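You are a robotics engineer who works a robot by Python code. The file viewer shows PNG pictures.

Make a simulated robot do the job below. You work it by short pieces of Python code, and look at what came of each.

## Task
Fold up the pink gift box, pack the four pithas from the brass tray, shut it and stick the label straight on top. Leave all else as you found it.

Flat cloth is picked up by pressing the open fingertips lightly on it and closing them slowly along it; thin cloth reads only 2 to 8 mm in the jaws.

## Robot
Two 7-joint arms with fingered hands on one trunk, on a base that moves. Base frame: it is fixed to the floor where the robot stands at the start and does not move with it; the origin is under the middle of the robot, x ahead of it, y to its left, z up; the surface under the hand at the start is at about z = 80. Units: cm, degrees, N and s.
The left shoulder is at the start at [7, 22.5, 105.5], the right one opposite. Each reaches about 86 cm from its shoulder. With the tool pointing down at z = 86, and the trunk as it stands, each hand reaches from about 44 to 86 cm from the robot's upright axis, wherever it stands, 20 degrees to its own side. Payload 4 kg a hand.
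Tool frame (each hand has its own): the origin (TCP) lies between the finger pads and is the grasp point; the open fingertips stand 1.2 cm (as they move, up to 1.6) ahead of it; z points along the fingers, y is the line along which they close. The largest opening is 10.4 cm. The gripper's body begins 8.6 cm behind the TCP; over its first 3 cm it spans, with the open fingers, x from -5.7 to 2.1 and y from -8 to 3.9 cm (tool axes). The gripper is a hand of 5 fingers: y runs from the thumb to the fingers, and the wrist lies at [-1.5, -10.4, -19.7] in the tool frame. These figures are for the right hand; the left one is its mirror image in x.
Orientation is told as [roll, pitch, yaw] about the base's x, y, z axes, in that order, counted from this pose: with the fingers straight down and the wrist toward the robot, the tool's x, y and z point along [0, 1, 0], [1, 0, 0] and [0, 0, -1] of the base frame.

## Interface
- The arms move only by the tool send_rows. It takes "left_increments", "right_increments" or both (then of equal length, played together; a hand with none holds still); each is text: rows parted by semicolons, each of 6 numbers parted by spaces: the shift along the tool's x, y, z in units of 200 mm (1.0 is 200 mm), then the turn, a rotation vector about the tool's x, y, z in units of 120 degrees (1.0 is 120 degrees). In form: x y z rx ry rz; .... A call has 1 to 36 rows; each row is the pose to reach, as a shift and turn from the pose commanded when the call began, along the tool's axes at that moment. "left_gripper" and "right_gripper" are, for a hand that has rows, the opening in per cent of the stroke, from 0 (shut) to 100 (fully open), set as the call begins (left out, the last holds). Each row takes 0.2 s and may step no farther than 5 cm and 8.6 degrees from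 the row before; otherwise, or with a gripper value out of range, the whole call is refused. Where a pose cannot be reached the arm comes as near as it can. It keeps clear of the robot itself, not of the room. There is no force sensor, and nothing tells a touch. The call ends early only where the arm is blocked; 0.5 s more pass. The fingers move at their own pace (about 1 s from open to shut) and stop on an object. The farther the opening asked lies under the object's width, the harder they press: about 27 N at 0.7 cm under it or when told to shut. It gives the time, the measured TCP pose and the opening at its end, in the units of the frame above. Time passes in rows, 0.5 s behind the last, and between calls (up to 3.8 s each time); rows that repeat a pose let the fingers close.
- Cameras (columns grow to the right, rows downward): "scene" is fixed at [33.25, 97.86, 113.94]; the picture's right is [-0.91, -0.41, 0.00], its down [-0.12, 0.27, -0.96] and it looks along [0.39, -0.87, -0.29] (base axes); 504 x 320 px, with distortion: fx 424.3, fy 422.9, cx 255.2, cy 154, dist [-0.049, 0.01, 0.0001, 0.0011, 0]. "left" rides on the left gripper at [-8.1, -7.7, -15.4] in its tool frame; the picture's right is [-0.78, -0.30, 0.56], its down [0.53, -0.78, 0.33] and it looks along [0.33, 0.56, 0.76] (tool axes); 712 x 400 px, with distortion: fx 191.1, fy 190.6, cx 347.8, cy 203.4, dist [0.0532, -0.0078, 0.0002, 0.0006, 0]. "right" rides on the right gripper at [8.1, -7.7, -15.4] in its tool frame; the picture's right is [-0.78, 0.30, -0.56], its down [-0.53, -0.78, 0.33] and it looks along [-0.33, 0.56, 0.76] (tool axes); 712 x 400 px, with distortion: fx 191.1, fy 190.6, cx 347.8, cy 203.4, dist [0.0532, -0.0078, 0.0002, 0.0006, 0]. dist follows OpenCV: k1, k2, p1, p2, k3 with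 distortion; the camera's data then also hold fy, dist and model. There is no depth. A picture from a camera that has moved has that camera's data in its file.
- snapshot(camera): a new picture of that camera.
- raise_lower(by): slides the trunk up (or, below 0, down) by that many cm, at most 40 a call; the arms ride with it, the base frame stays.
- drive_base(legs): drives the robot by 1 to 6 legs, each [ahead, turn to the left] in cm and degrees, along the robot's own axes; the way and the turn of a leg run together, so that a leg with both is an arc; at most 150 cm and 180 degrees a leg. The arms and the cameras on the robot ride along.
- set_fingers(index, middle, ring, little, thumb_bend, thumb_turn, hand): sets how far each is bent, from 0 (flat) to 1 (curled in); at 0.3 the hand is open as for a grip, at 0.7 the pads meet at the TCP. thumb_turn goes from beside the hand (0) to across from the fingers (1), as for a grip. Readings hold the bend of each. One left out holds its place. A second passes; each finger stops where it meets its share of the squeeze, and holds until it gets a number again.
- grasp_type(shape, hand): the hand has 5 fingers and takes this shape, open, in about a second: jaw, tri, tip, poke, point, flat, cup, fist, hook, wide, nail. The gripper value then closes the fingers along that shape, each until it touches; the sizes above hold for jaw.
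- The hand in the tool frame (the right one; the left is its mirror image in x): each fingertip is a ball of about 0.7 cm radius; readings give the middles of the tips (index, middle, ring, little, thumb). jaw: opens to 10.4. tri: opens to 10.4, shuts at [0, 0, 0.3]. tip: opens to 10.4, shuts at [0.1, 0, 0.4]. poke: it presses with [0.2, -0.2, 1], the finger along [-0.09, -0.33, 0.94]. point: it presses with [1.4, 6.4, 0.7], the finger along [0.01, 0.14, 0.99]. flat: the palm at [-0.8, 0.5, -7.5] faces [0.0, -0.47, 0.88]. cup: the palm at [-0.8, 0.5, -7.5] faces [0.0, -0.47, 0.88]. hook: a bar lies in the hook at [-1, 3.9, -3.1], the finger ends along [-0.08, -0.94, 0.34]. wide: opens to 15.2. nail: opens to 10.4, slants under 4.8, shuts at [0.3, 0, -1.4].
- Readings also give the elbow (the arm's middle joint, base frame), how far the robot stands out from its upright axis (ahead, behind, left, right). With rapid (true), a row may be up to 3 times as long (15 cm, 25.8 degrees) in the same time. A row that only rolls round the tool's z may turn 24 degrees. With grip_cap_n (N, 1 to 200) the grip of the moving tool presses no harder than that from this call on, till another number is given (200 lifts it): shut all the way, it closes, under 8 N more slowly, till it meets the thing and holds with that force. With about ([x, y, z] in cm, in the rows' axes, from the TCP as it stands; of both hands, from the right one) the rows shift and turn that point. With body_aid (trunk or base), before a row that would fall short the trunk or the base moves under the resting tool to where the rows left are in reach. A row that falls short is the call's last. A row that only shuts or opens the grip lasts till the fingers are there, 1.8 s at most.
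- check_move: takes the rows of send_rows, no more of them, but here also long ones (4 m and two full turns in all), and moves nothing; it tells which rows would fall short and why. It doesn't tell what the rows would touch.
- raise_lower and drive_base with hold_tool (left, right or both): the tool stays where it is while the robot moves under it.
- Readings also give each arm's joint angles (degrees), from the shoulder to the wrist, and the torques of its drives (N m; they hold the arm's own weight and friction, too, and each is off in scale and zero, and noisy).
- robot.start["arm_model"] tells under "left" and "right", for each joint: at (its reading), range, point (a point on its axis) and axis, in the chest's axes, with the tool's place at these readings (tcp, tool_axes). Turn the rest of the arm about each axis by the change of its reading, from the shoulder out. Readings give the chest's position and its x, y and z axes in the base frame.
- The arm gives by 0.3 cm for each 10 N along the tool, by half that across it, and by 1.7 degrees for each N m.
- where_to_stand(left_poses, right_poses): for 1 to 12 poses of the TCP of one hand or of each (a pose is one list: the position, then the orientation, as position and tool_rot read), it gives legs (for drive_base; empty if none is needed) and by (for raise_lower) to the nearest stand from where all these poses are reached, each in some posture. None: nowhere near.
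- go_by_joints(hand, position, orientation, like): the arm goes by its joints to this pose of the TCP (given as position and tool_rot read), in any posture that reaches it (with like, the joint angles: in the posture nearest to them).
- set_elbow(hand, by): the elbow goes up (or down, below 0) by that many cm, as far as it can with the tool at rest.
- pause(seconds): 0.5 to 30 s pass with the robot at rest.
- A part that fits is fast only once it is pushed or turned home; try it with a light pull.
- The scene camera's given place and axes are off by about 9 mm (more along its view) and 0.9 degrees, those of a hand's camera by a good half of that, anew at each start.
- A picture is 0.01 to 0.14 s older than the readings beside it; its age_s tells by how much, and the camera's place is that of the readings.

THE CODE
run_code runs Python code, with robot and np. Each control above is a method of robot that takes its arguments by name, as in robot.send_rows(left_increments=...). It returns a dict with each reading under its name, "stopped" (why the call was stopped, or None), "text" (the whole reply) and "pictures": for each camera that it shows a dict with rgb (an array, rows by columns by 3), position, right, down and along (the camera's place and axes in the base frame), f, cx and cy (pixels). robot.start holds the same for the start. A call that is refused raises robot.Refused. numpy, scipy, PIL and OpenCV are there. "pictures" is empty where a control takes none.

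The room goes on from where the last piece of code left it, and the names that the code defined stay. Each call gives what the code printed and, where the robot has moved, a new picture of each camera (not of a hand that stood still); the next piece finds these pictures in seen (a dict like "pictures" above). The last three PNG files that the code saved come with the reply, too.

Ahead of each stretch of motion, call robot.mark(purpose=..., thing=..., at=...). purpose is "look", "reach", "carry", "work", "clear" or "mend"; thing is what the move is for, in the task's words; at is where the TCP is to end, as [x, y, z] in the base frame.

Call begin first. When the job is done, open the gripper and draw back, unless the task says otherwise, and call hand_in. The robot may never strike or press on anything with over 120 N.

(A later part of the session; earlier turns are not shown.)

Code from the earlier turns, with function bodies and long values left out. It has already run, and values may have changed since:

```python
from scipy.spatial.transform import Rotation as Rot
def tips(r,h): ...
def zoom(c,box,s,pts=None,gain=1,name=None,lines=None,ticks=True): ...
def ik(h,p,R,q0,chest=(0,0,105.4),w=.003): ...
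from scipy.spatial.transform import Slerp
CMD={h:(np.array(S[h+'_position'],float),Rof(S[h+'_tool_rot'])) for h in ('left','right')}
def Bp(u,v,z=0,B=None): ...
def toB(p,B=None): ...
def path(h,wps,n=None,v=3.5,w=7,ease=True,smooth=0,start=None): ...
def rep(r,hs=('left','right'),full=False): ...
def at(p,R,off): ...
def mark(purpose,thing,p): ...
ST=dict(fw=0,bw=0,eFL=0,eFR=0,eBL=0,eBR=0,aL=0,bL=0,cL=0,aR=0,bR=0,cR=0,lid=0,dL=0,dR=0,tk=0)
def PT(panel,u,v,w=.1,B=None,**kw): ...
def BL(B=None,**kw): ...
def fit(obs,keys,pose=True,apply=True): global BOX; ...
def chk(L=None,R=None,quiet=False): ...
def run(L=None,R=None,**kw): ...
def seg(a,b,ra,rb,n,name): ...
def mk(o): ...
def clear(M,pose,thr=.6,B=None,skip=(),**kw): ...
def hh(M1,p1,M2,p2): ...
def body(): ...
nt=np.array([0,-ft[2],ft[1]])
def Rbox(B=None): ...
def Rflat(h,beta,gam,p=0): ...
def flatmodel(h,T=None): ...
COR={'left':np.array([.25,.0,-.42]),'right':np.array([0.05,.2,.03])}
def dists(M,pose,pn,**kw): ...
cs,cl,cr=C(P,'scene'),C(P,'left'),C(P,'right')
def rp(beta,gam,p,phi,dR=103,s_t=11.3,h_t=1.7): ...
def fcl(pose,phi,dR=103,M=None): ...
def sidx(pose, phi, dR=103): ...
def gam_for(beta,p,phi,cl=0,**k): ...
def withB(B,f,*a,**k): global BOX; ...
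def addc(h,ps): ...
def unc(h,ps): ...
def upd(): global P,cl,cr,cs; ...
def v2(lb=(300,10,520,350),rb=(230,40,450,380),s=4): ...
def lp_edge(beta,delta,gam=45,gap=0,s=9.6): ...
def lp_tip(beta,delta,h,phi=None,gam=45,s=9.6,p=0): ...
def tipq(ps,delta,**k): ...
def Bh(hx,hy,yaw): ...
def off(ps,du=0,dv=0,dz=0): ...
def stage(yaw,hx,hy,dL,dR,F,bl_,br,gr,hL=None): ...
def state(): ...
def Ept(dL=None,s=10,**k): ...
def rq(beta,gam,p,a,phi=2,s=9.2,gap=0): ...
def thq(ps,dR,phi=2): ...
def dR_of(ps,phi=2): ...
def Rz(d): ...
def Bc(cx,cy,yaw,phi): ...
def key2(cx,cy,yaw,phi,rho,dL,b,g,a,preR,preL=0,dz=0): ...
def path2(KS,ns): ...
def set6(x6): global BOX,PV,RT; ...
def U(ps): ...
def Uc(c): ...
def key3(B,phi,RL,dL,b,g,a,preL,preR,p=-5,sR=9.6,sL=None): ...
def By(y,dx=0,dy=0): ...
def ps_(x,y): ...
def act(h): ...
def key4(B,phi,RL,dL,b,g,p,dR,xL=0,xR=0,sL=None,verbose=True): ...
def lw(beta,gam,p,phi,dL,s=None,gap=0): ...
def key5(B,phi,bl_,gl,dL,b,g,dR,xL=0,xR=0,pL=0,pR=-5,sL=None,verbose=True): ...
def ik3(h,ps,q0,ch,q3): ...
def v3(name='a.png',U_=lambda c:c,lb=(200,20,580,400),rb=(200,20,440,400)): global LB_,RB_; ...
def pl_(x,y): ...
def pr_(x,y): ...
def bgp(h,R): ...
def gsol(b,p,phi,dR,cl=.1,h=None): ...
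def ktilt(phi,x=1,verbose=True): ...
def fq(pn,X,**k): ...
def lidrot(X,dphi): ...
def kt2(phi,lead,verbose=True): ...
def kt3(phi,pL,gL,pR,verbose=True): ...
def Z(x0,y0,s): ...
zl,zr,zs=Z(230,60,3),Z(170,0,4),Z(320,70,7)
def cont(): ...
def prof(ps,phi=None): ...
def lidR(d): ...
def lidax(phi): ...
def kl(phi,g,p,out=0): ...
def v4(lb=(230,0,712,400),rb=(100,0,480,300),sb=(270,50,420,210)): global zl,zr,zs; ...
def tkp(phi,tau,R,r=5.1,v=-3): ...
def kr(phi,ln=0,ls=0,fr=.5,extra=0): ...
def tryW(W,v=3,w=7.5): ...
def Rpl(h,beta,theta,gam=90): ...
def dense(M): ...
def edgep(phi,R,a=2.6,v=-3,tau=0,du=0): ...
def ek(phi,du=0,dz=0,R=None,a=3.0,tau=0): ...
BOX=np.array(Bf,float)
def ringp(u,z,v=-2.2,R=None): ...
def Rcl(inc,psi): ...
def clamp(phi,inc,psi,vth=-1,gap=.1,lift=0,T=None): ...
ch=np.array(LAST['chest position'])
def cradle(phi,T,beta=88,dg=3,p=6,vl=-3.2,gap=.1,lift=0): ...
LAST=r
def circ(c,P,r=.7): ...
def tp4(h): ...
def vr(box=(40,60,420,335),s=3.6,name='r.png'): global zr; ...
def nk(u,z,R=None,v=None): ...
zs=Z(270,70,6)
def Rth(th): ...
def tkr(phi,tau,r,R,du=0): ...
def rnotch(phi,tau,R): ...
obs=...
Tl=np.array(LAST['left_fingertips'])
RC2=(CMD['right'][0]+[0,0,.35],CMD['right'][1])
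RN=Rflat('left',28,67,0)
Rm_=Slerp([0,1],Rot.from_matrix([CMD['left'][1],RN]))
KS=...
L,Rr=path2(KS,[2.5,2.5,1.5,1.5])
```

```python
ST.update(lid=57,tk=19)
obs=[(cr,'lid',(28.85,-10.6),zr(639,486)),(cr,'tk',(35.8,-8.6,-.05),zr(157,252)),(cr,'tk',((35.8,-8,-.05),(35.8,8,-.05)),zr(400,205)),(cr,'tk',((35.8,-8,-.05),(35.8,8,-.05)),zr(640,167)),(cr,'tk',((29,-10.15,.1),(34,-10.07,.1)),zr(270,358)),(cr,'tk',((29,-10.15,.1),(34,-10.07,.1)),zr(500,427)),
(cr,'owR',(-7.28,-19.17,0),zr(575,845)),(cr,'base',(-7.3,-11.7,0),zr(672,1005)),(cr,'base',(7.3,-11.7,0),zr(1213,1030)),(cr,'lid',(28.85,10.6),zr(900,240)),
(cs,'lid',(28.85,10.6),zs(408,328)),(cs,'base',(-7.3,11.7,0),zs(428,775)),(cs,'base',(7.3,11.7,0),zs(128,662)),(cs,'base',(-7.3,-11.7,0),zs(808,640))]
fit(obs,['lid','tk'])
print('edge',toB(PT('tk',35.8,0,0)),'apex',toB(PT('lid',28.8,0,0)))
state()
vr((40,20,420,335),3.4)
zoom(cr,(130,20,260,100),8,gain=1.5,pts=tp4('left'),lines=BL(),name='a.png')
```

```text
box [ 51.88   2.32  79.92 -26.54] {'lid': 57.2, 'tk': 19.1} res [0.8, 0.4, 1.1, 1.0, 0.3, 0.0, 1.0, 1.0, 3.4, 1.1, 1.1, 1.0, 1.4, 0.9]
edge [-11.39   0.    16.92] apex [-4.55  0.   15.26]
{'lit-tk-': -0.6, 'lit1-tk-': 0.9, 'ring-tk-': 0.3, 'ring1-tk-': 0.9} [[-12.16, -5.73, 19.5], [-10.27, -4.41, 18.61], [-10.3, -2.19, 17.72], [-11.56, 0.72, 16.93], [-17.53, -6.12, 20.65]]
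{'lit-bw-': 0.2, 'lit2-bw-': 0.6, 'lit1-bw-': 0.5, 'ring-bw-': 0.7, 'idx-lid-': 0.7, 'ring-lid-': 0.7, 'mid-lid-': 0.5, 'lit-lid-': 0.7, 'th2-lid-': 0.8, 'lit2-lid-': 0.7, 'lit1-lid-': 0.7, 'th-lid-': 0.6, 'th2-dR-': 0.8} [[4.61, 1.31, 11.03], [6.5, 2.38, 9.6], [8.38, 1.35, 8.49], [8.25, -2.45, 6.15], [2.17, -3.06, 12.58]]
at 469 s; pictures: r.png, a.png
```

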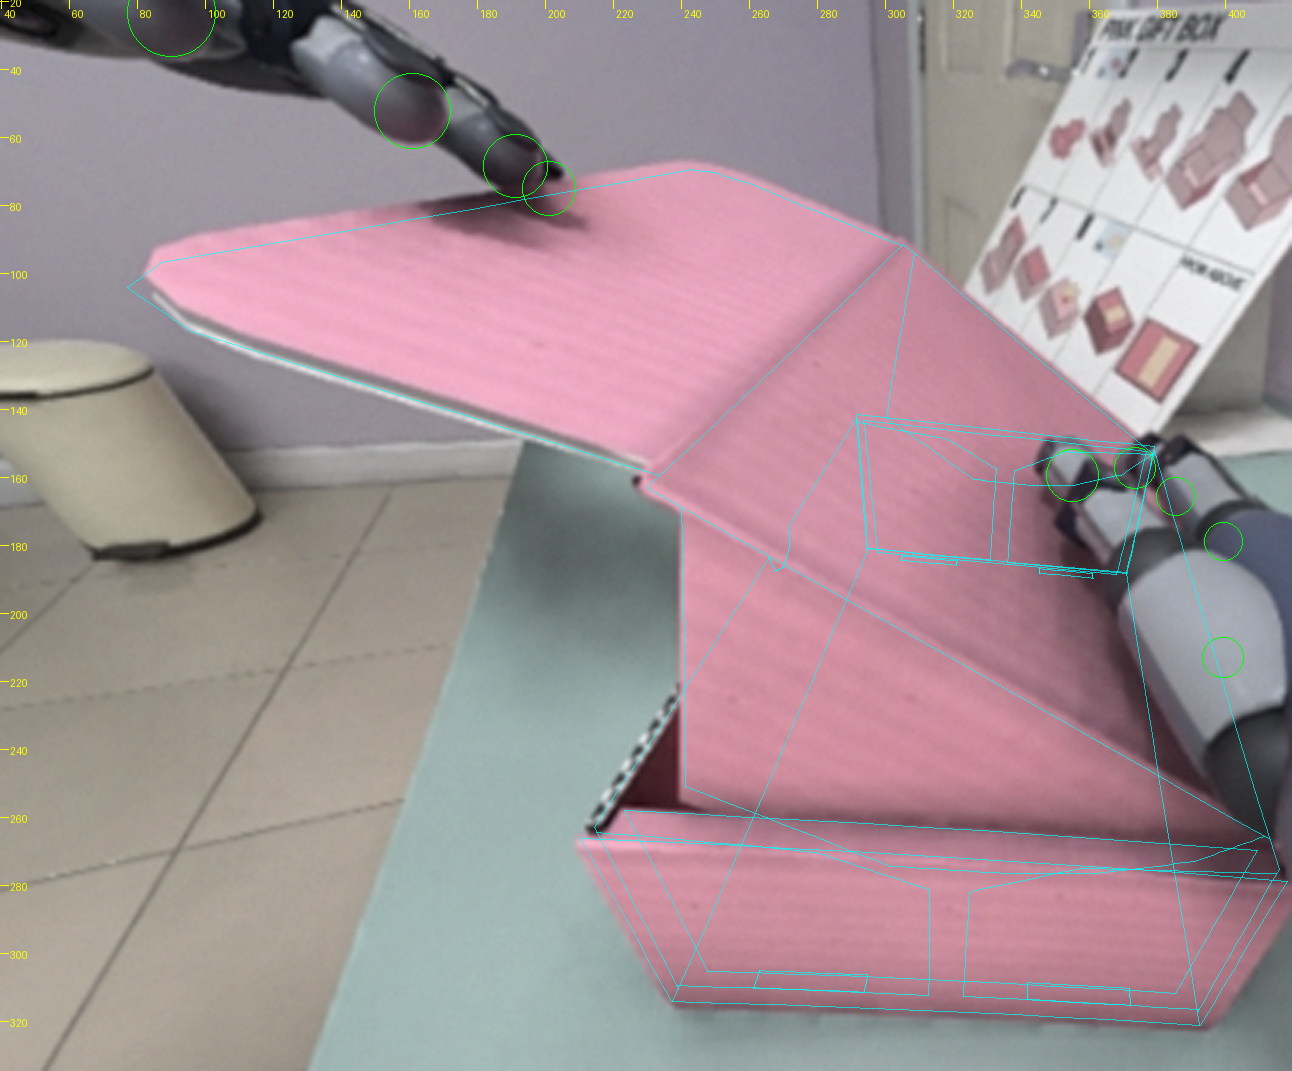

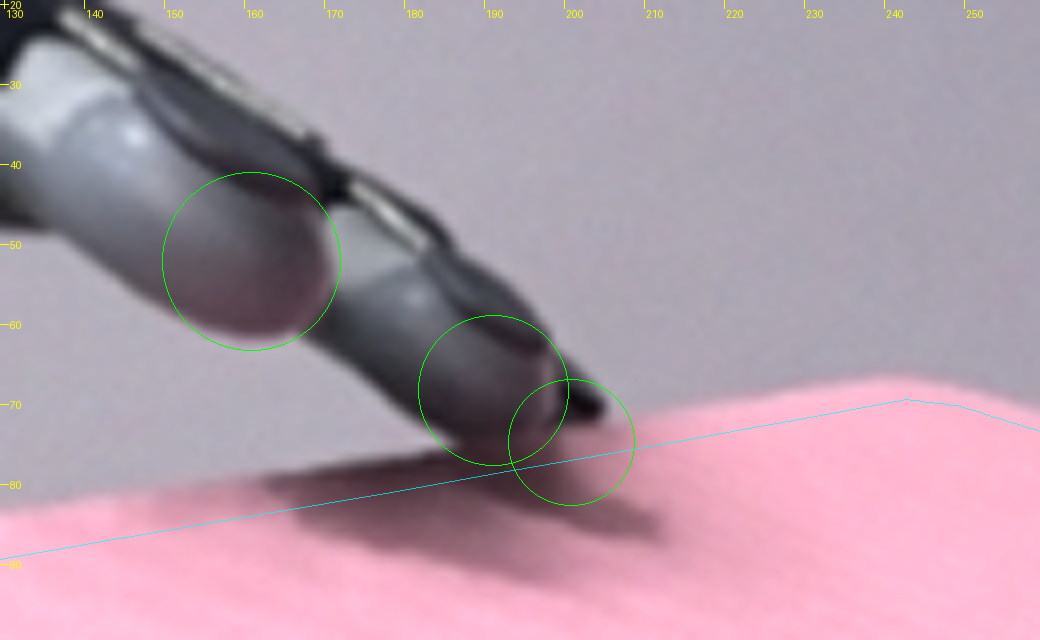

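```python
Tl=np.array(LAST['left_fingertips']);FLf=flatmodel('left',Tl)
COR['left']=CMD['left'][0]-act('left')[0];print(COR['left'])
BOX[3]=-26.0;VN=-2.2;TKL=6.75
def notch(phi,tau,R,du=0,dr=0):
    i=np.radians(phi+tau-90);t=np.array([-np.cos(i),0,-np.sin(i)]);n=np.array([-np.sin(i),0,np.cos(i)])
    d=Rbox().T@R@(Tl[3]-Tl[2]);o=.72+d@n;al=d@t
    r=TKL+np.sqrt(max(0,.7**2-max(o,0)**2))-al+dr
    A=toB(PT('lid',28.8,VN,.1,lid=phi));p=A+t*r+n*.9+[du,0,0]
    return addc('left',at(Bp(*p),R,Tl[2])),r,o
wps=[]
for phi,tau,b,g,du in ((57,19,28,67,.25),(56.5,31,29,67,.55),(56,45,32,65,.8),(55.5,60,37,60,.85),(55.5,75,42,54,.85),(55.5,86,45,52,.85)):
    R=Rflat('left',b,g,0);w,r_,o=notch(phi,tau,R,du);wps.append(w);ps=unc('left',w)
    print(tau,'r',round(r_,2),'o',round(o,2),np.round(toB(ps[0]+Tl[2:4]@R.T),2).tolist(),clear(FLf,off(ps,-du+.25),.5,lid=phi,tk=tau),ik('left',*ps,np.array(LAST['left_joint angles']),ch)[0].round())
print('now',np.round(toB(tips(LAST,'left'))[2:4],2).tolist())
L=path('left',wps[1:],n=14);RC3=(RC2[0]+[0,0,.25],RC2[1]);Rr=path('right',[RC3],n=4);print(chk(L,Rr))
```

```text
[ 0.18  0.06 -0.1 ]
19 r 6.5 o -0.33 [[-10.43, -2.2, 17.66], [-11.6, 0.74, 16.87]] {'lit-tk+': -0.5, 'ring-tk-': 0.2} [ 46.  74. -72. 142.  55. -17.  34.]
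31 r 6.37 o -0.12 [[-10.29, -2.2, 16.49], [-11.41, 0.76, 15.7]] {'lit-tk-': -0.6, 'ring-tk-': 0.1} [ 48.  74. -75. 140.  59. -14.  29.]
45 r 6.32 o 0.06 [[-10.03, -2.2, 15.1], [-11.01, 0.79, 14.24]] {'lit-tk-': -0.5, 'ring-tk-': 0.1} [ 44.  73. -72. 135.  85. -14.   2.]
60 r 6.31 o 0.12 [[-9.61, -2.2, 13.62], [-10.37, 0.8, 12.59]] {'lit-tk-': -0.5, 'ring-tk-': 0.0} [ 24.  66. -49. 129. 107. -28. -20.]
75 r 6.19 o 0.16 [[-8.82, -2.2, 12.18], [-9.4, 0.76, 10.95]] {'lit-tk-': -0.5, 'ring-tk-': -0.0} [ 20.  60. -41. 121. 115. -41. -26.]
86 r 6.1 o 0.27 [[-8.03, -2.2, 11.31], [-8.49, 0.76, 10.01]] {'lit-tk-': -0.4, 'ring-tk-': -0.1} [ 22.  56. -40. 115. 117. -48. -28.]
now [[-10.32, -2.09, 17.72], [-11.55, 0.82, 16.93]]
14 rows: every row is in reach
True
at 469 s; pictures: scene
```

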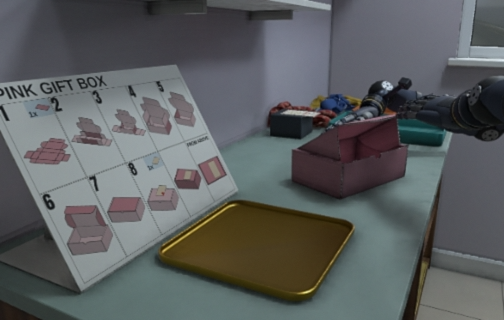

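```python
L=path('left',[off(w,.1) for w in wps[1:]],n=14)
mark('work','tuck flap of the gift box',L[-1][0])
r=run(L,Rr)
upd();vr((40,20,420,335),3.4)
zoom(cs,(270,70,440,210),6,gain=1.5,lines=BL(),pts=tp4('left'),name='c.png')
```

```text
t 472.3 chest [-2.06, 0.07, 114.5]
left pos [35.02  8.76 87.94] err [-0.15  0.07  0.05] rot err [-0.03 -0.49  0.37] open 9.58 flat elbow [16.94, 51.81, 104.34]
   q [47.8, 64.9, -73.9, 116.1, 138.5, -34.1, -43.6] tq [9.19, 4.81, 6.08, 3.47, 0.4, 0.22, 0.23]
   bend [0.01, 0.0, 0.0, 0.0, 0.7, 0.0] tips [[-1.06, 9.65, -2.51], [1.14, 10.61, -1.95], [3.33, 9.76, -2.36], [5.47, 7.5, -3.49], [-4.02, 5.57, -4.73]]
   tips in box [[-10.48, -4.37, 14.08], [-8.47, -3.92, 12.71], [-7.94, -2.05, 11.34], [-8.58, 0.9, 9.96], [-15.43, -2.76, 15.88]]
right pos [50.93 -4.5  85.69] err [ 0.2  -0.18 -0.08] rot err [-0.05  0.11 -0.43] open 3.76 fingers elbow [22.27, -34.31, 89.42]
   q [30.8, 23.1, -24.7, 89.4, 84.3, -69.0, -18.1] tq [11.81, 2.56, 3.21, 5.47, 1.2, 0.35, -0.23]
   bend [0.01, 0.0, 0.0, 0.32, 0.32, 0.04] tips [[1.24, 9.56, -2.5], [-1.05, 10.62, -1.86], [-3.29, 9.84, -2.3], [-4.6, 5.42, -1.74], [3.85, 5.38, -4.27]]
   tips in box [[4.9, 1.27, 11.29], [6.8, 2.33, 9.87], [8.67, 1.28, 8.76], [8.29, -2.62, 6.28], [2.41, -3.07, 12.83]]
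at 473 s; pictures: scene, left, r.png, c.png
```

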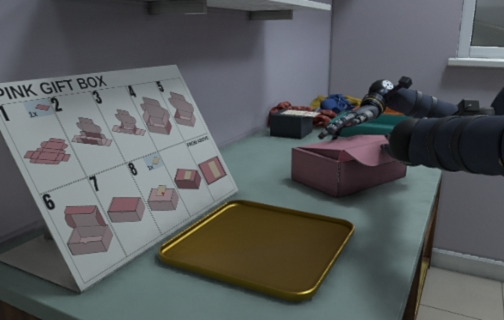

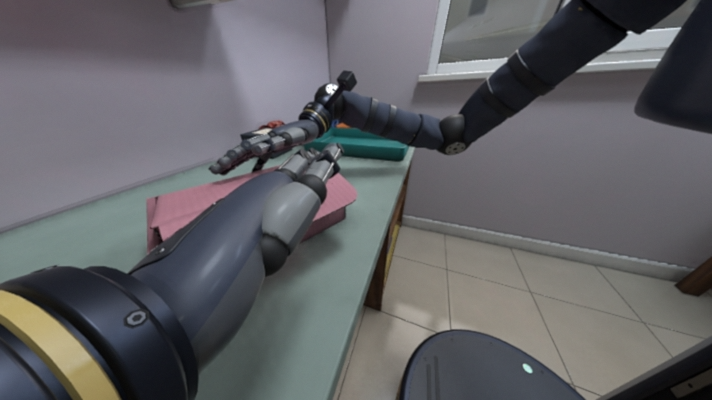

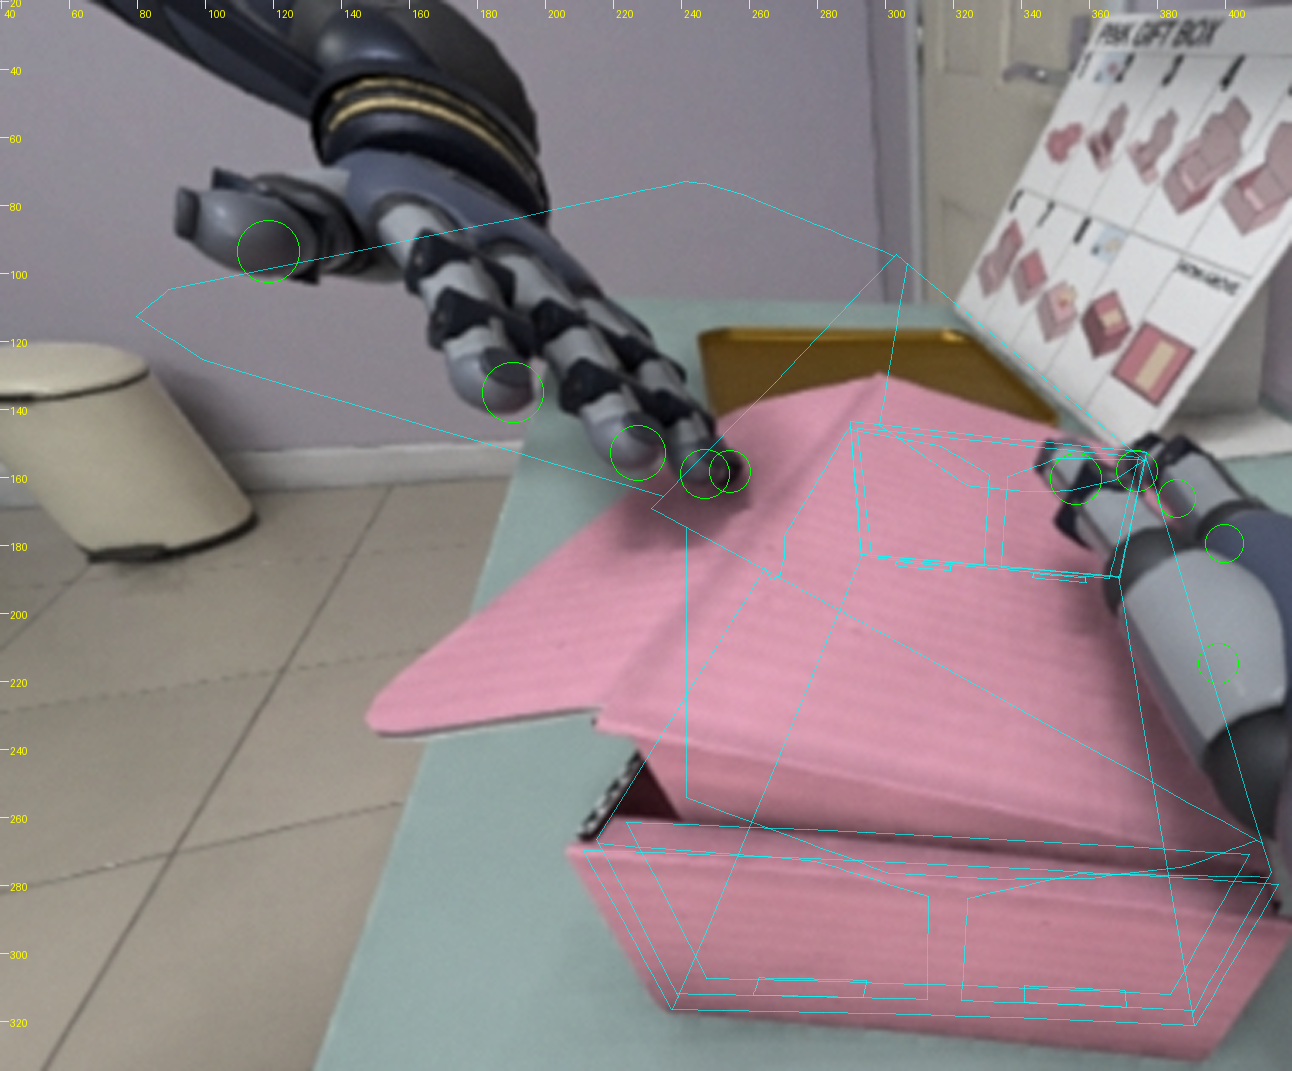

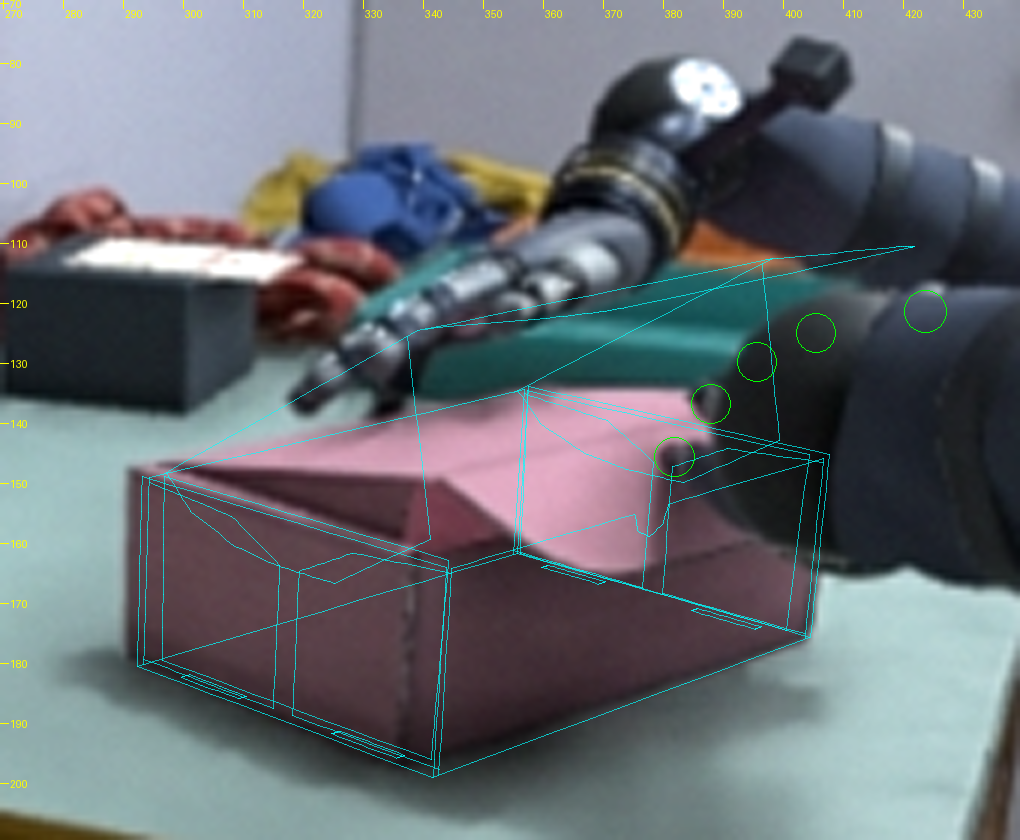

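```python
ST.update(lid=80,tk=33)
obs=[(cr,'lid',(28.85,-10.6),zr(595,725)),(cr,'tk',(35.6,-8.6,-.05),zr(372,703)),(cr,'tk',((35.6,-8,-.05),(35.6,8,-.05)),zr(520,580)),(cr,'tk',((29,-10.15,.1),(34,-10.07,.1)),zr(420,735)),(cr,'tk',((29,-10.15,.1),(34,-10.07,.1)),zr(550,718)),
(cr,'owR',(-7.28,-19.17,0),zr(565,853)),(cr,'base',(-7.3,-11.7,0),zr(665,1012)),(cr,'base',(7.3,-11.7,0),zr(1205,1060)),(cr,'lid',(28.85,10.6),zr(880,373)),
(cs,'lid',(28.85,10.6),zs(428,478)),(cs,'base',(-7.3,11.7,0),zs(402,762)),(cs,'base',(7.3,11.7,0),zs(126,655)),(cs,'base',(-7.3,-11.7,0),zs(812,642))]
fit(obs,['lid','tk'])
print('edge',toB(PT('tk',35.8,0,0)),'apex',toB(PT('lid',28.8,0,0)))
state()
vr((100,80,460,360),3.6)
zoom(cs,(270,110,440,210),7,gain=1.5,lines=BL(),pts=tp4('left'),name='c.png')
zoom(cl,(130,100,400,290),4.5,gain=1.6,lines=BL(),pts=tp4('right'),name='l.png')
```

```text
box [ 52.07   1.79  79.92 -29.11] {'lid': 78.8, 'tk': 29.6} res [0.5, 3.2, 0.0, 0.1, 0.0, 1.2, 1.2, 3.6, 1.1, 0.9, 2.0, 1.0, 0.8]
edge [-13.24  -0.     8.16] apex [-6.55 -0.   10.39]
{'ring-lid-': 1.2, 'lit-tk-': -0.3, 'lit2-tk-': 1.0, 'lit1-tk-': 0.4, 'ring-tk-': 0.7} [[-10.65, -4.56, 14.08], [-8.68, -4.01, 12.71], [-8.24, -2.11, 11.34], [-9.04, 0.8, 9.96], [-15.68, -3.23, 15.88]]
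{'lit-bw-': -0.0, 'lit2-bw-': 0.5, 'lit1-bw-': 0.3, 'ring-bw-': 0.7, 'lit-lid+': 0.5, 'lit2-lid-': 0.6, 'lit1-lid+': 0.5, 'ring-lid-': 0.7} [[4.4, 1.9, 11.29], [6.24, 3.07, 9.87], [8.17, 2.12, 8.76], [8.0, -1.8, 6.28], [2.15, -2.57, 12.83]]
at 473 s; pictures: r.png, c.png, l.png
```

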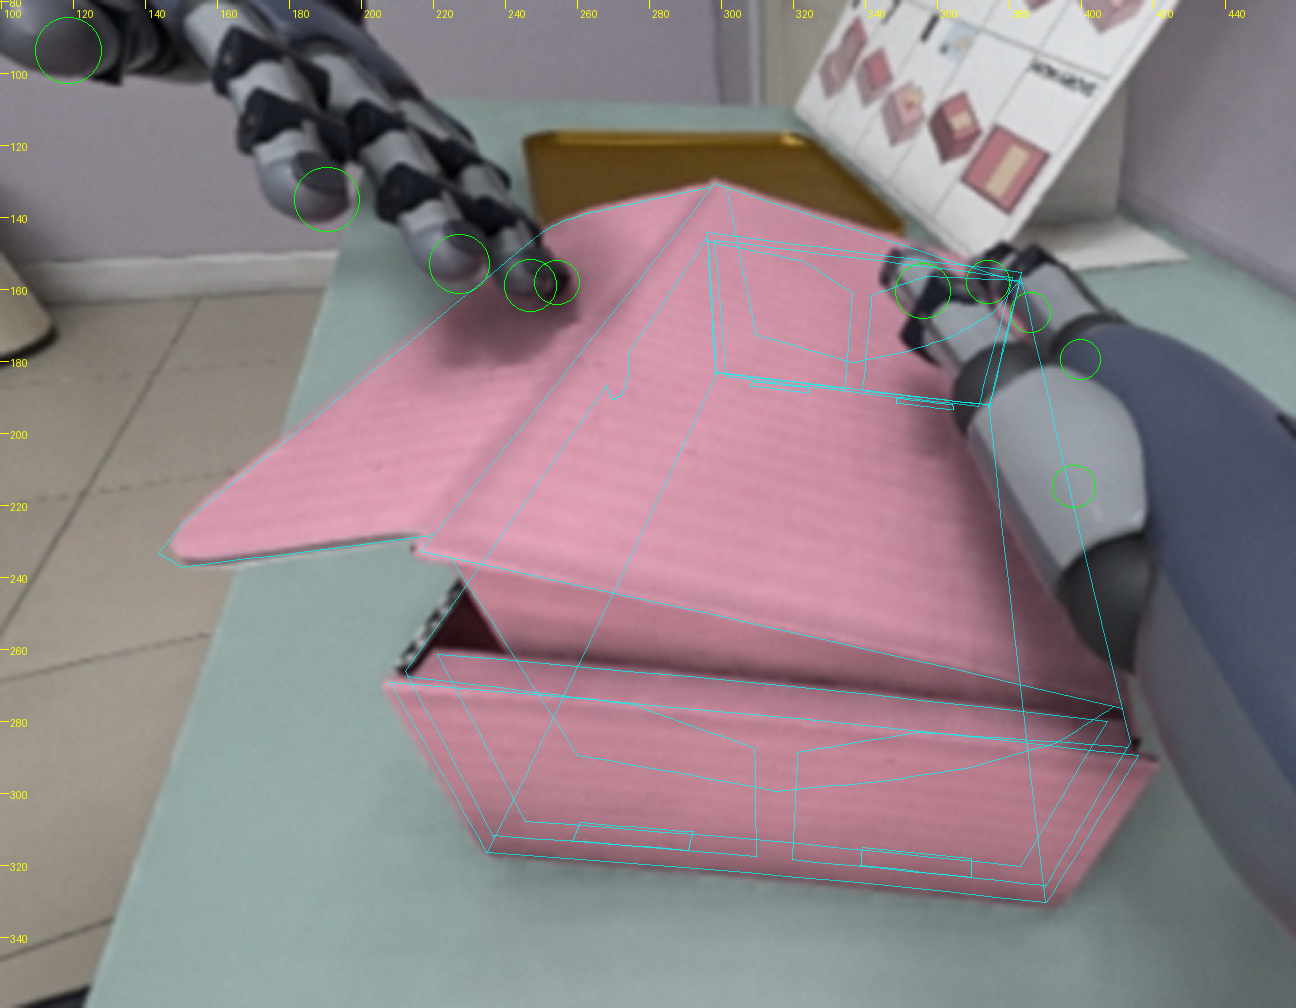

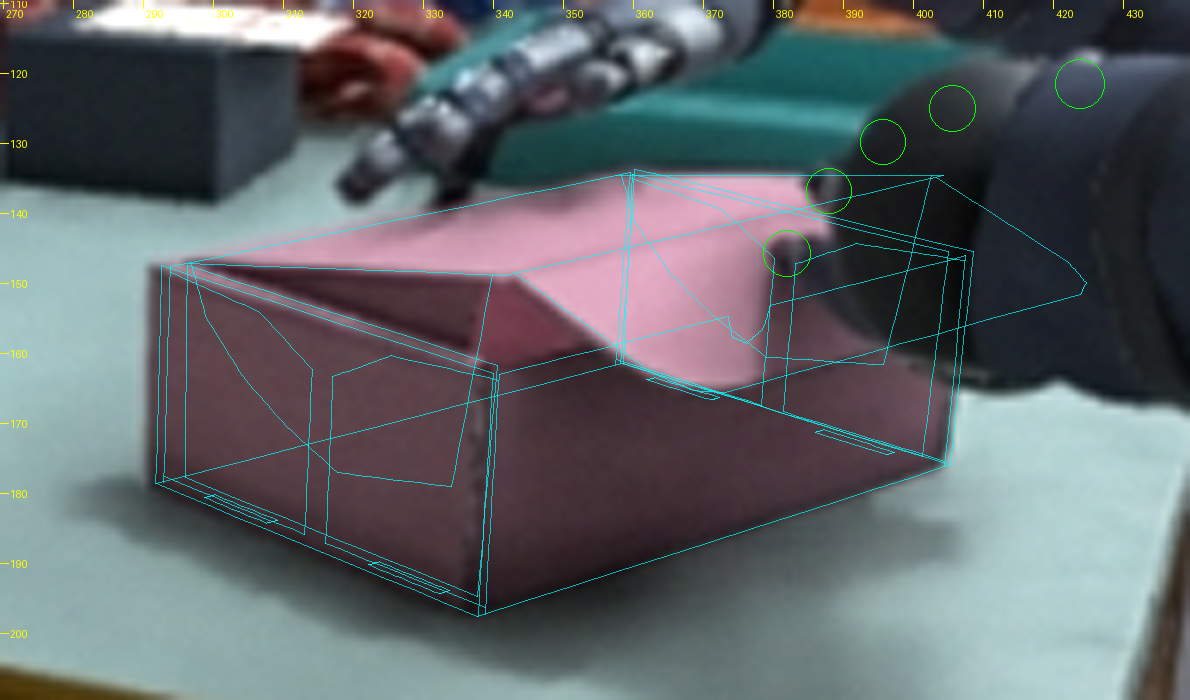

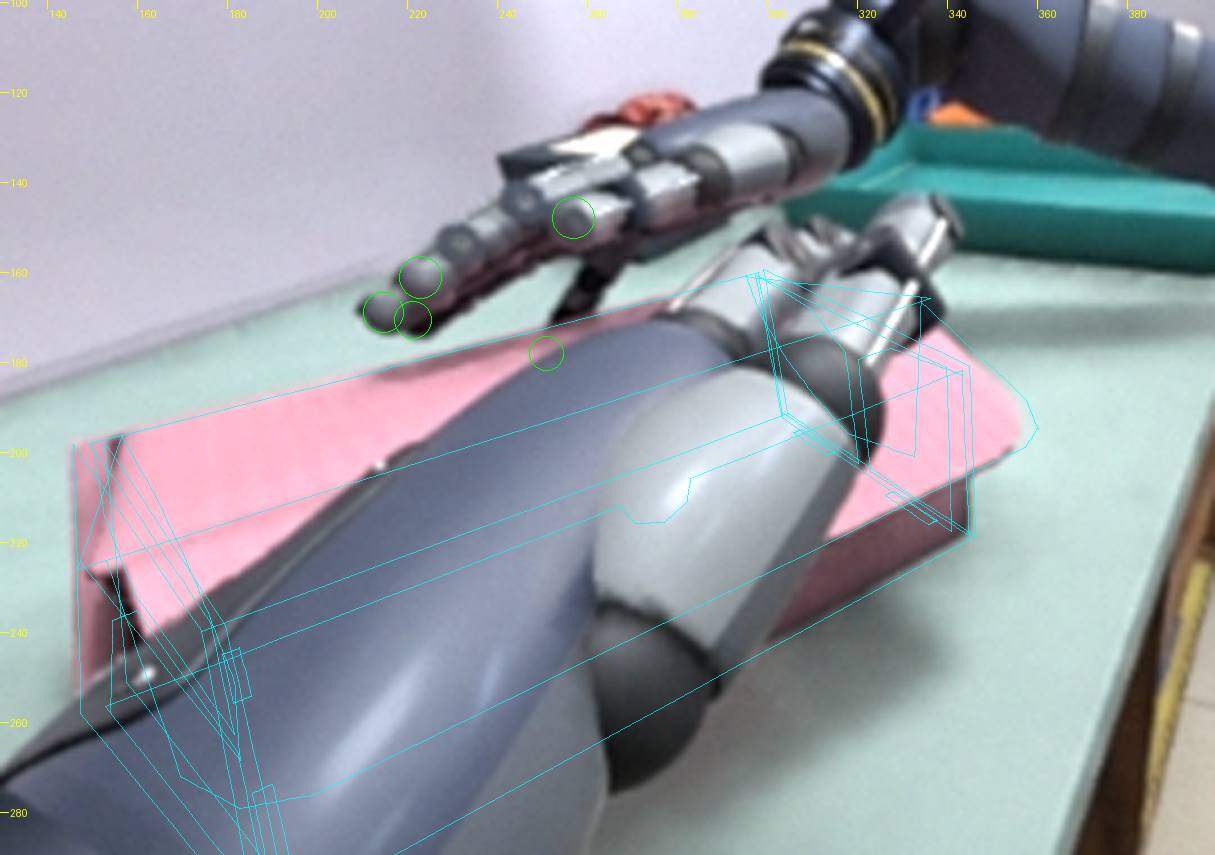

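```python
Tr=np.array(LAST['right_fingertips']);Tr[3]=[-4.68,5.62,-1.87];FRp=flatmodel('right',Tr)
COR['right']=np.array([-.02,.12,.04])
def crad(phi,gap=-.1,vl=-1.8): return addc('right',cradle(phi,Tr,dg=1,p=6,vl=vl,gap=gap))
for phi in (53,60,70,77,85):
    ps=unc('right',crad(phi));print(phi,np.round(toB(ps[0]+Tr@ps[1].T),1).tolist(),clear(FRp,ps,.5,lid=phi+1.5))
print('now',np.round(toB(tips(LAST,'right')),1).tolist())
def thumbmodel(T):
    T=np.array(T,float);o=list(body())
    for nm,t,x,k in zip(('idx','mid','ring','lit'),T[:4],(-0.9,1.0,2.8,4.5),(1,1.12,1.02,.85)):
        m=np.array([x,2.4,-7.3]);d=t+k*np.array([0,-1.38,-1.65]);pp=t+k*np.array([0,-3.2,-3.15])
        o+=seg(t,d,.7,.76,5,nm)+seg(d,pp,.76,.82,5,nm+'1')+seg(pp,m,.85,1.,6,nm+'2')
    t=T[4];b=np.array([-.4,-2.4,-8.7]);d=t-b;nrm=np.array([0,-d[2],d[1]]);nrm/=np.linalg.norm(nrm);m=b+d*.48+nrm*.7
    o+=seg(t,m,.72,.9,10,'th')+seg(m,b,1.1,1.4,5,'th2');return mk(o)
Tt=np.array(LAST['left_fingertips']);Tt[4]=[0,-8.2,-1.2];FLt=thumbmodel(Tt)
ql=np.array(LAST['left_joint angles']);ch=np.array(LAST['chest position'])
for b in (20,30):
    RT_=Rpl('left',b,-5,88)
    for u,z,phi,tau in ((-14.2,6.6,78,28),(-10.8,7.4,64,68),(-7.1,9.1,55,107)):
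        ps=at(Bp(u,-1.5,z),RT_,Tt[4]);q,e=ik('left',*ps,ql,ch)
        print(b,q.round(),round(e,2),np.round(toB(ps[0]+Tt[1]@ps[1].T),1),clear(FLt,ps,1.,lid=phi,tk=tau),hh(FLt,ps,FRp,crad(phi-1.5)))
```

```text
53 [[4.7, 2.0, 10.7], [6.6, 3.1, 9.2], [8.3, 2.0, 8.0], [7.9, -1.8, 5.6], [2.2, -2.3, 12.4]] {'lit-bw-': -0.1, 'lit2-bw-': 0.3, 'lit1-bw-': 0.2, 'ring-bw-': 0.4, 'idx-lid-': 0.3, 'ring-lid-': 0.4, 'mid-lid-': 0.1, 'th2-lid-': -0.0, 'lit2-lid-': 0.5, 'th-lid-': 0.1, 'th2-dR+': 0.0}
60 [[4.1, 2.0, 10.5], [6.1, 3.0, 9.2], [8.0, 2.0, 8.2], [7.9, -1.8, 5.9], [1.4, -2.3, 11.8]] {'lit-bw-': -0.1, 'lit2-bw-': 0.1, 'lit1-bw-': 0.1, 'ring-bw-': 0.2, 'idx-lid-': 0.2, 'ring-lid-': 0.2, 'mid-lid-': 0.1, 'th2-lid-': 0.1, 'lit2-lid-': 0.2, 'lit1-lid-': 0.3, 'th-lid-': 0.1, 'th2-dR+': 0.1}
70 [[3.3, 2.0, 10.0], [5.4, 3.0, 9.0], [7.5, 2.0, 8.4], [7.9, -1.8, 6.1], [0.5, -2.4, 10.9]] {'lit-bw-': -0.1, 'lit2-bw-': -0.0, 'lit1-bw-': 0.0, 'ring-bw-': 0.1, 'idx-lid-': 0.2, 'ring-lid-': 0.1, 'mid-lid-': 0.0, 'lit-lid+': 0.3, 'th2-lid-': 0.2, 'lit2-lid-': -0.0, 'lit1-lid-': 0.0, 'th-lid-': 0.2, 'th2-dR+': 0.2}
77 [[2.8, 1.9, 9.5], [5.0, 3.0, 8.8], [7.2, 2.0, 8.5], [7.9, -1.8, 6.2], [-0.0, -2.5, 10.1]] {'lit-bw-': -0.1, 'lit2-bw-': -0.1, 'lit1-bw-': -0.1, 'ring-bw+': 0.1, 'idx-lid-': 0.2, 'ring-lid-': 0.1, 'mid-lid-': -0.0, 'lit-lid+': 0.1, 'th2-lid-': 0.3, 'lit2-lid-': -0.1, 'lit1-lid-': -0.1, 'th-lid-': 0.2, 'th2-dR-': 0.3}
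85 [[2.3, 1.8, 8.9], [4.6, 3.0, 8.5], [6.8, 2.0, 8.5], [7.9, -1.8, 6.4], [-0.5, -2.6, 9.1]] {'lit-bw-': -0.2, 'lit2-bw-': -0.3, 'lit1-bw-': -0.2, 'ring-bw+': 0.2, 'idx-lid-': 0.2, 'ring-lid-': 0.0, 'mid-lid-': -0.0, 'lit-lid+': -0.0, 'th2-lid-': 0.4, 'lit2-lid-': -0.2, 'lit1-lid-': -0.2, 'th-lid-': 0.2, 'th2-dR-': 0.4}
now [[4.4, 1.9, 11.3], [6.2, 3.1, 9.9], [8.2, 2.1, 8.8], [8.0, -1.8, 6.3], [2.1, -2.6, 12.8]]
20 [ 16.  33. -35. 129.  36. -48.   5.] 0.01 [ 0.6 -5.7 17.5] {'th-tk-': 0.2} (4.2, np.str_('mid'), np.str_('palm'))
20 [ 24.  30. -39. 124.  36. -48.   7.] 0.01 [ 4.  -5.7 18.3] {'th-tk-': -0.6} (3.8, np.str_('mid'), np.str_('palm'))
20 [ 33.  28. -43. 118.  37. -48.  10.] 0.01 [ 7.7 -5.7 20. ] {'th-fw+': 0.7, 'th-tk-': -0.2} (4.9, np.str_('idx'), np.str_('palm'))
30 [ 26.  41. -44. 127.  50. -40.  -0.] 0.01 [-0.3 -8.3 17.4] {'th-tk-': 0.2} (4.1, np.str_('mid'), np.str_('palm'))
30 [ 33.  37. -47. 121.  51. -40.   1.] 0.01 [ 3.1 -8.3 18.2] {'th-tk-': -0.6} (3.4, np.str_('mid'), np.str_('palm'))
30 [ 41.  34. -51. 115.  53. -40.   2.] 0.01 [ 6.8 -8.3 19.9] {'th-fw+': 0.7, 'th-tk-': -0.2} (4.5, np.str_('idx'), np.str_('palm'))
at 473 s; pictures: none, as the robot has not moved
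```

```python
def crad(phi,gap=None,vl=-1.8):
    k=np.clip((phi-55)/22,0,1.4)
    return addc('right',cradle(phi,Tr,dg=1+2*k,p=6-2*k,vl=vl,gap=(-.1+.15*k) if gap is None else gap))
RD=crad(77);ps=unc('right',RD);print(np.round(toB(ps[0]+Tr@ps[1].T),1).tolist(),clear(FRp,ps,.5,lid=78.8))
RT_=Rpl('left',24,-5,88);COR['left']=np.array([.2,0,-.12])
# thumb swing is done with the hand above and in front of the tuck
psS=addc('left',at(Bp(-18.5,-1.0,10.5),RT_,Tt[4]))
FLf=flatmodel('left',LAST['left_fingertips'])
c0=CMD['left'];sl_=Slerp([0,1],Rot.from_matrix([c0[1],psS[1]]))
mid0=c0[0]+c0[1]@Tl[3]
up=at(mid0+[0,0,2.5],sl_(.1).as_matrix(),Tl[3])
KS=[(c0,crad(66,gap=.25)),(c0,RD),(up,RD),(psS,RD)]
L,Rr=path2(KS,[2,2.5,1.5,6.5])
for a,b in zip(L,Rr): print(np.round(toB(a[0]+a[1]@Tl[3]),1),clear(FLf,unc('left',a),.5),clear(FRp,unc('right',b),.1),hh(FLf,a,FRp,b)[0])
print(chk(L,Rr))
for t in np.linspace(0,1,5):
    T_=Tt.copy();T_[4]=Tl[4]+(Tt[4]-Tl[4])*t+nt*3*np.sin(np.pi*t);print(np.round(toB(psS[0]+psS[1]@T_[4]),1),clear(thumbmodel(T_),psS,2.))
```

```text
[[2.8, 1.8, 9.7], [5.1, 2.9, 9.2], [7.3, 1.9, 8.9], [8.1, -1.8, 6.5], [-0.0, -2.6, 10.1]] {'lit-bw-': 0.0, 'lit2-bw-': -0.0, 'lit1-bw-': 0.0, 'idx-lid-': 0.5, 'ring-lid-': 0.5, 'mid-lid-': 0.4, 'lit-lid+': 0.1, 'th2-lid-': 0.1, 'lit2-lid-': 0.0, 'lit1-lid-': 0.0, 'th-lid-': 0.2, 'th2-dR-': 0.1}
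[-8.7  0.8  9.9] {'lit-tk-': -0.4, 'lit1-tk-': 0.4} {'lit-bw-': 0.0} 8.3
[-8.7  0.8  9.9] {'lit-tk-': -0.4, 'lit1-tk-': 0.4} {} 7.8
[-8.7  0.8  9.9] {'lit-tk-': -0.4, 'lit1-tk-': 0.4} {} 7.3
[-8.7  0.8  9.9] {'lit-tk-': -0.4, 'lit1-tk-': 0.4} {} 6.9
[-8.7  0.8 10.5] {'lit-tk-': 0.2} {'lit-bw-': 0.0, 'lit2-bw-': -0.0, 'lit1-bw-': 0.0, 'lit2-lid-': 0.0, 'lit1-lid-': 0.0} 6.7
[-8.7  0.8 12.3] {} {'lit-bw-': 0.0, 'lit2-bw-': -0.0, 'lit1-bw-': 0.0, 'lit2-lid-': 0.0, 'lit1-lid-': 0.0} 7.2
[-8.   0.8 13.8] {} {'lit-bw-': 0.0, 'lit2-bw-': -0.0, 'lit1-bw-': 0.0, 'lit2-lid-': 0.0, 'lit1-lid-': 0.0} 7.1
[-7.4  0.6 15.3] {} {'lit-bw-': 0.0, 'lit2-bw-': -0.0, 'lit1-bw-': 0.0, 'lit2-lid-': 0.0, 'lit1-lid-': 0.0} 7.3
[-6.8  0.4 16.7] {} {'lit-bw-': 0.0, 'lit2-bw-': -0.0, 'lit1-bw-': 0.0, 'lit2-lid-': 0.0, 'lit1-lid-': 0.0} 7.7
[-6.2  0.1 18.1] {} {'lit-bw-': 0.0, 'lit2-bw-': -0.0, 'lit1-bw-': 0.0, 'lit2-lid-': 0.0, 'lit1-lid-': 0.0} 8.3
[-5.7 -0.2 19.5] {} {'lit-bw-': 0.0, 'lit2-bw-': -0.0, 'lit1-bw-': 0.0, 'lit2-lid-': 0.0, 'lit1-lid-': 0.0} 8.8
[-5.3 -0.6 20.5] {} {'lit-bw-': 0.0, 'lit2-bw-': -0.0, 'lit1-bw-': 0.0, 'lit2-lid-': 0.0, 'lit1-lid-': 0.0} 9.2
[-5.2 -0.8 21. ] {} {'lit-bw-': 0.0, 'lit2-bw-': -0.0, 'lit1-bw-': 0.0, 'lit2-lid-': 0.0, 'lit1-lid-': 0.0} 9.4
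13 rows: every row is in reach
True
[-11.2  -8.5  20.8] {}
[-12.8  -6.7  16.1] {}
[-14.5  -4.8  12.6] {}
[-16.4  -2.9  10.9] {}
[-18.3  -0.9  10.4] {}
at 473 s; pictures: scene
```

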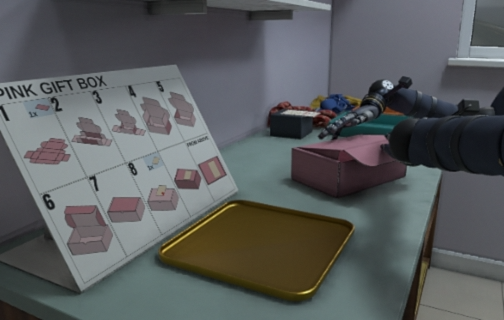

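```python
psS=addc('left',at(Bp(-18,-1.2,10),RT_,Tt[4]))
KS=[(c0,crad(66,gap=.25)),(c0,RD),(c0,RD),(up,RD),(psS,RD)]
L,Rr=path2(KS,[2,2.5,1,1.5,6.5])
mark('mend','tuck flap of the gift box',L[-1][0])
r=run(L,Rr,quiet=True)
r=robot.set_fingers(thumb_bend=.13,thumb_turn=1,hand='left');LAST=r;rep(r)
upd();vr((0,0,460,360),3)
zoom(cs,(270,60,470,210),5.5,gain=1.5,lines=BL(),pts=tp4('left'),name='c.png');zs=Z(270,60,5.5)
```

```text
t 477.3 chest [-2.08, 0.06, 114.5]
left pos [40.27  3.42 93.43] err [-0.2  -0.04  0.18] rot err [-0.32 -0.19  0.29] open 12.0 fingers elbow [19.95, 49.25, 102.25]
   q [47.6, 57.2, -68.3, 137.5, 24.5, -33.2, 42.4] tq [9.46, 3.51, 5.9, 3.73, -0.4, 0.83, 0.24]
   bend [0.01, 0.0, 0.0, 0.01, 0.32, 0.25] tips [[-1.06, 9.65, -2.51], [1.14, 10.61, -1.95], [3.33, 9.76, -2.36], [5.46, 7.47, -3.7], [-8.89, -1.39, -3.65]]
   tips in box [[-5.41, -7.98, 20.91], [-3.51, -6.42, 20.96], [-3.48, -4.04, 20.84], [-5.05, -1.02, 20.7], [-17.59, -11.17, 15.8]]
right pos [51.54 -4.55 83.34] err [ 0.11 -0.05 -0.02] rot err [ 0.12  0.   -0.48] open 3.74 fingers elbow [18.94, -36.02, 87.62]
   q [24.7, 25.4, -27.3, 100.0, 69.2, -56.9, -25.7] tq [10.98, 3.05, 3.8, 4.55, 0.5, 1.07, -0.25]
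   bend [0.01, 0.0, 0.0, 0.3, 0.32, 0.04] tips [[1.24, 9.56, -2.5], [-1.05, 10.62, -1.86], [-3.29, 9.84, -2.3], [-4.73, 5.55, -1.89], [3.85, 5.38, -4.27]]
   tips in box [[2.91, 1.87, 9.77], [5.2, 2.98, 9.22], [7.37, 1.97, 8.91], [8.2, -1.82, 6.55], [0.07, -2.51, 10.11]]
at 477 s; pictures: scene, right, left, r.png, c.png
```

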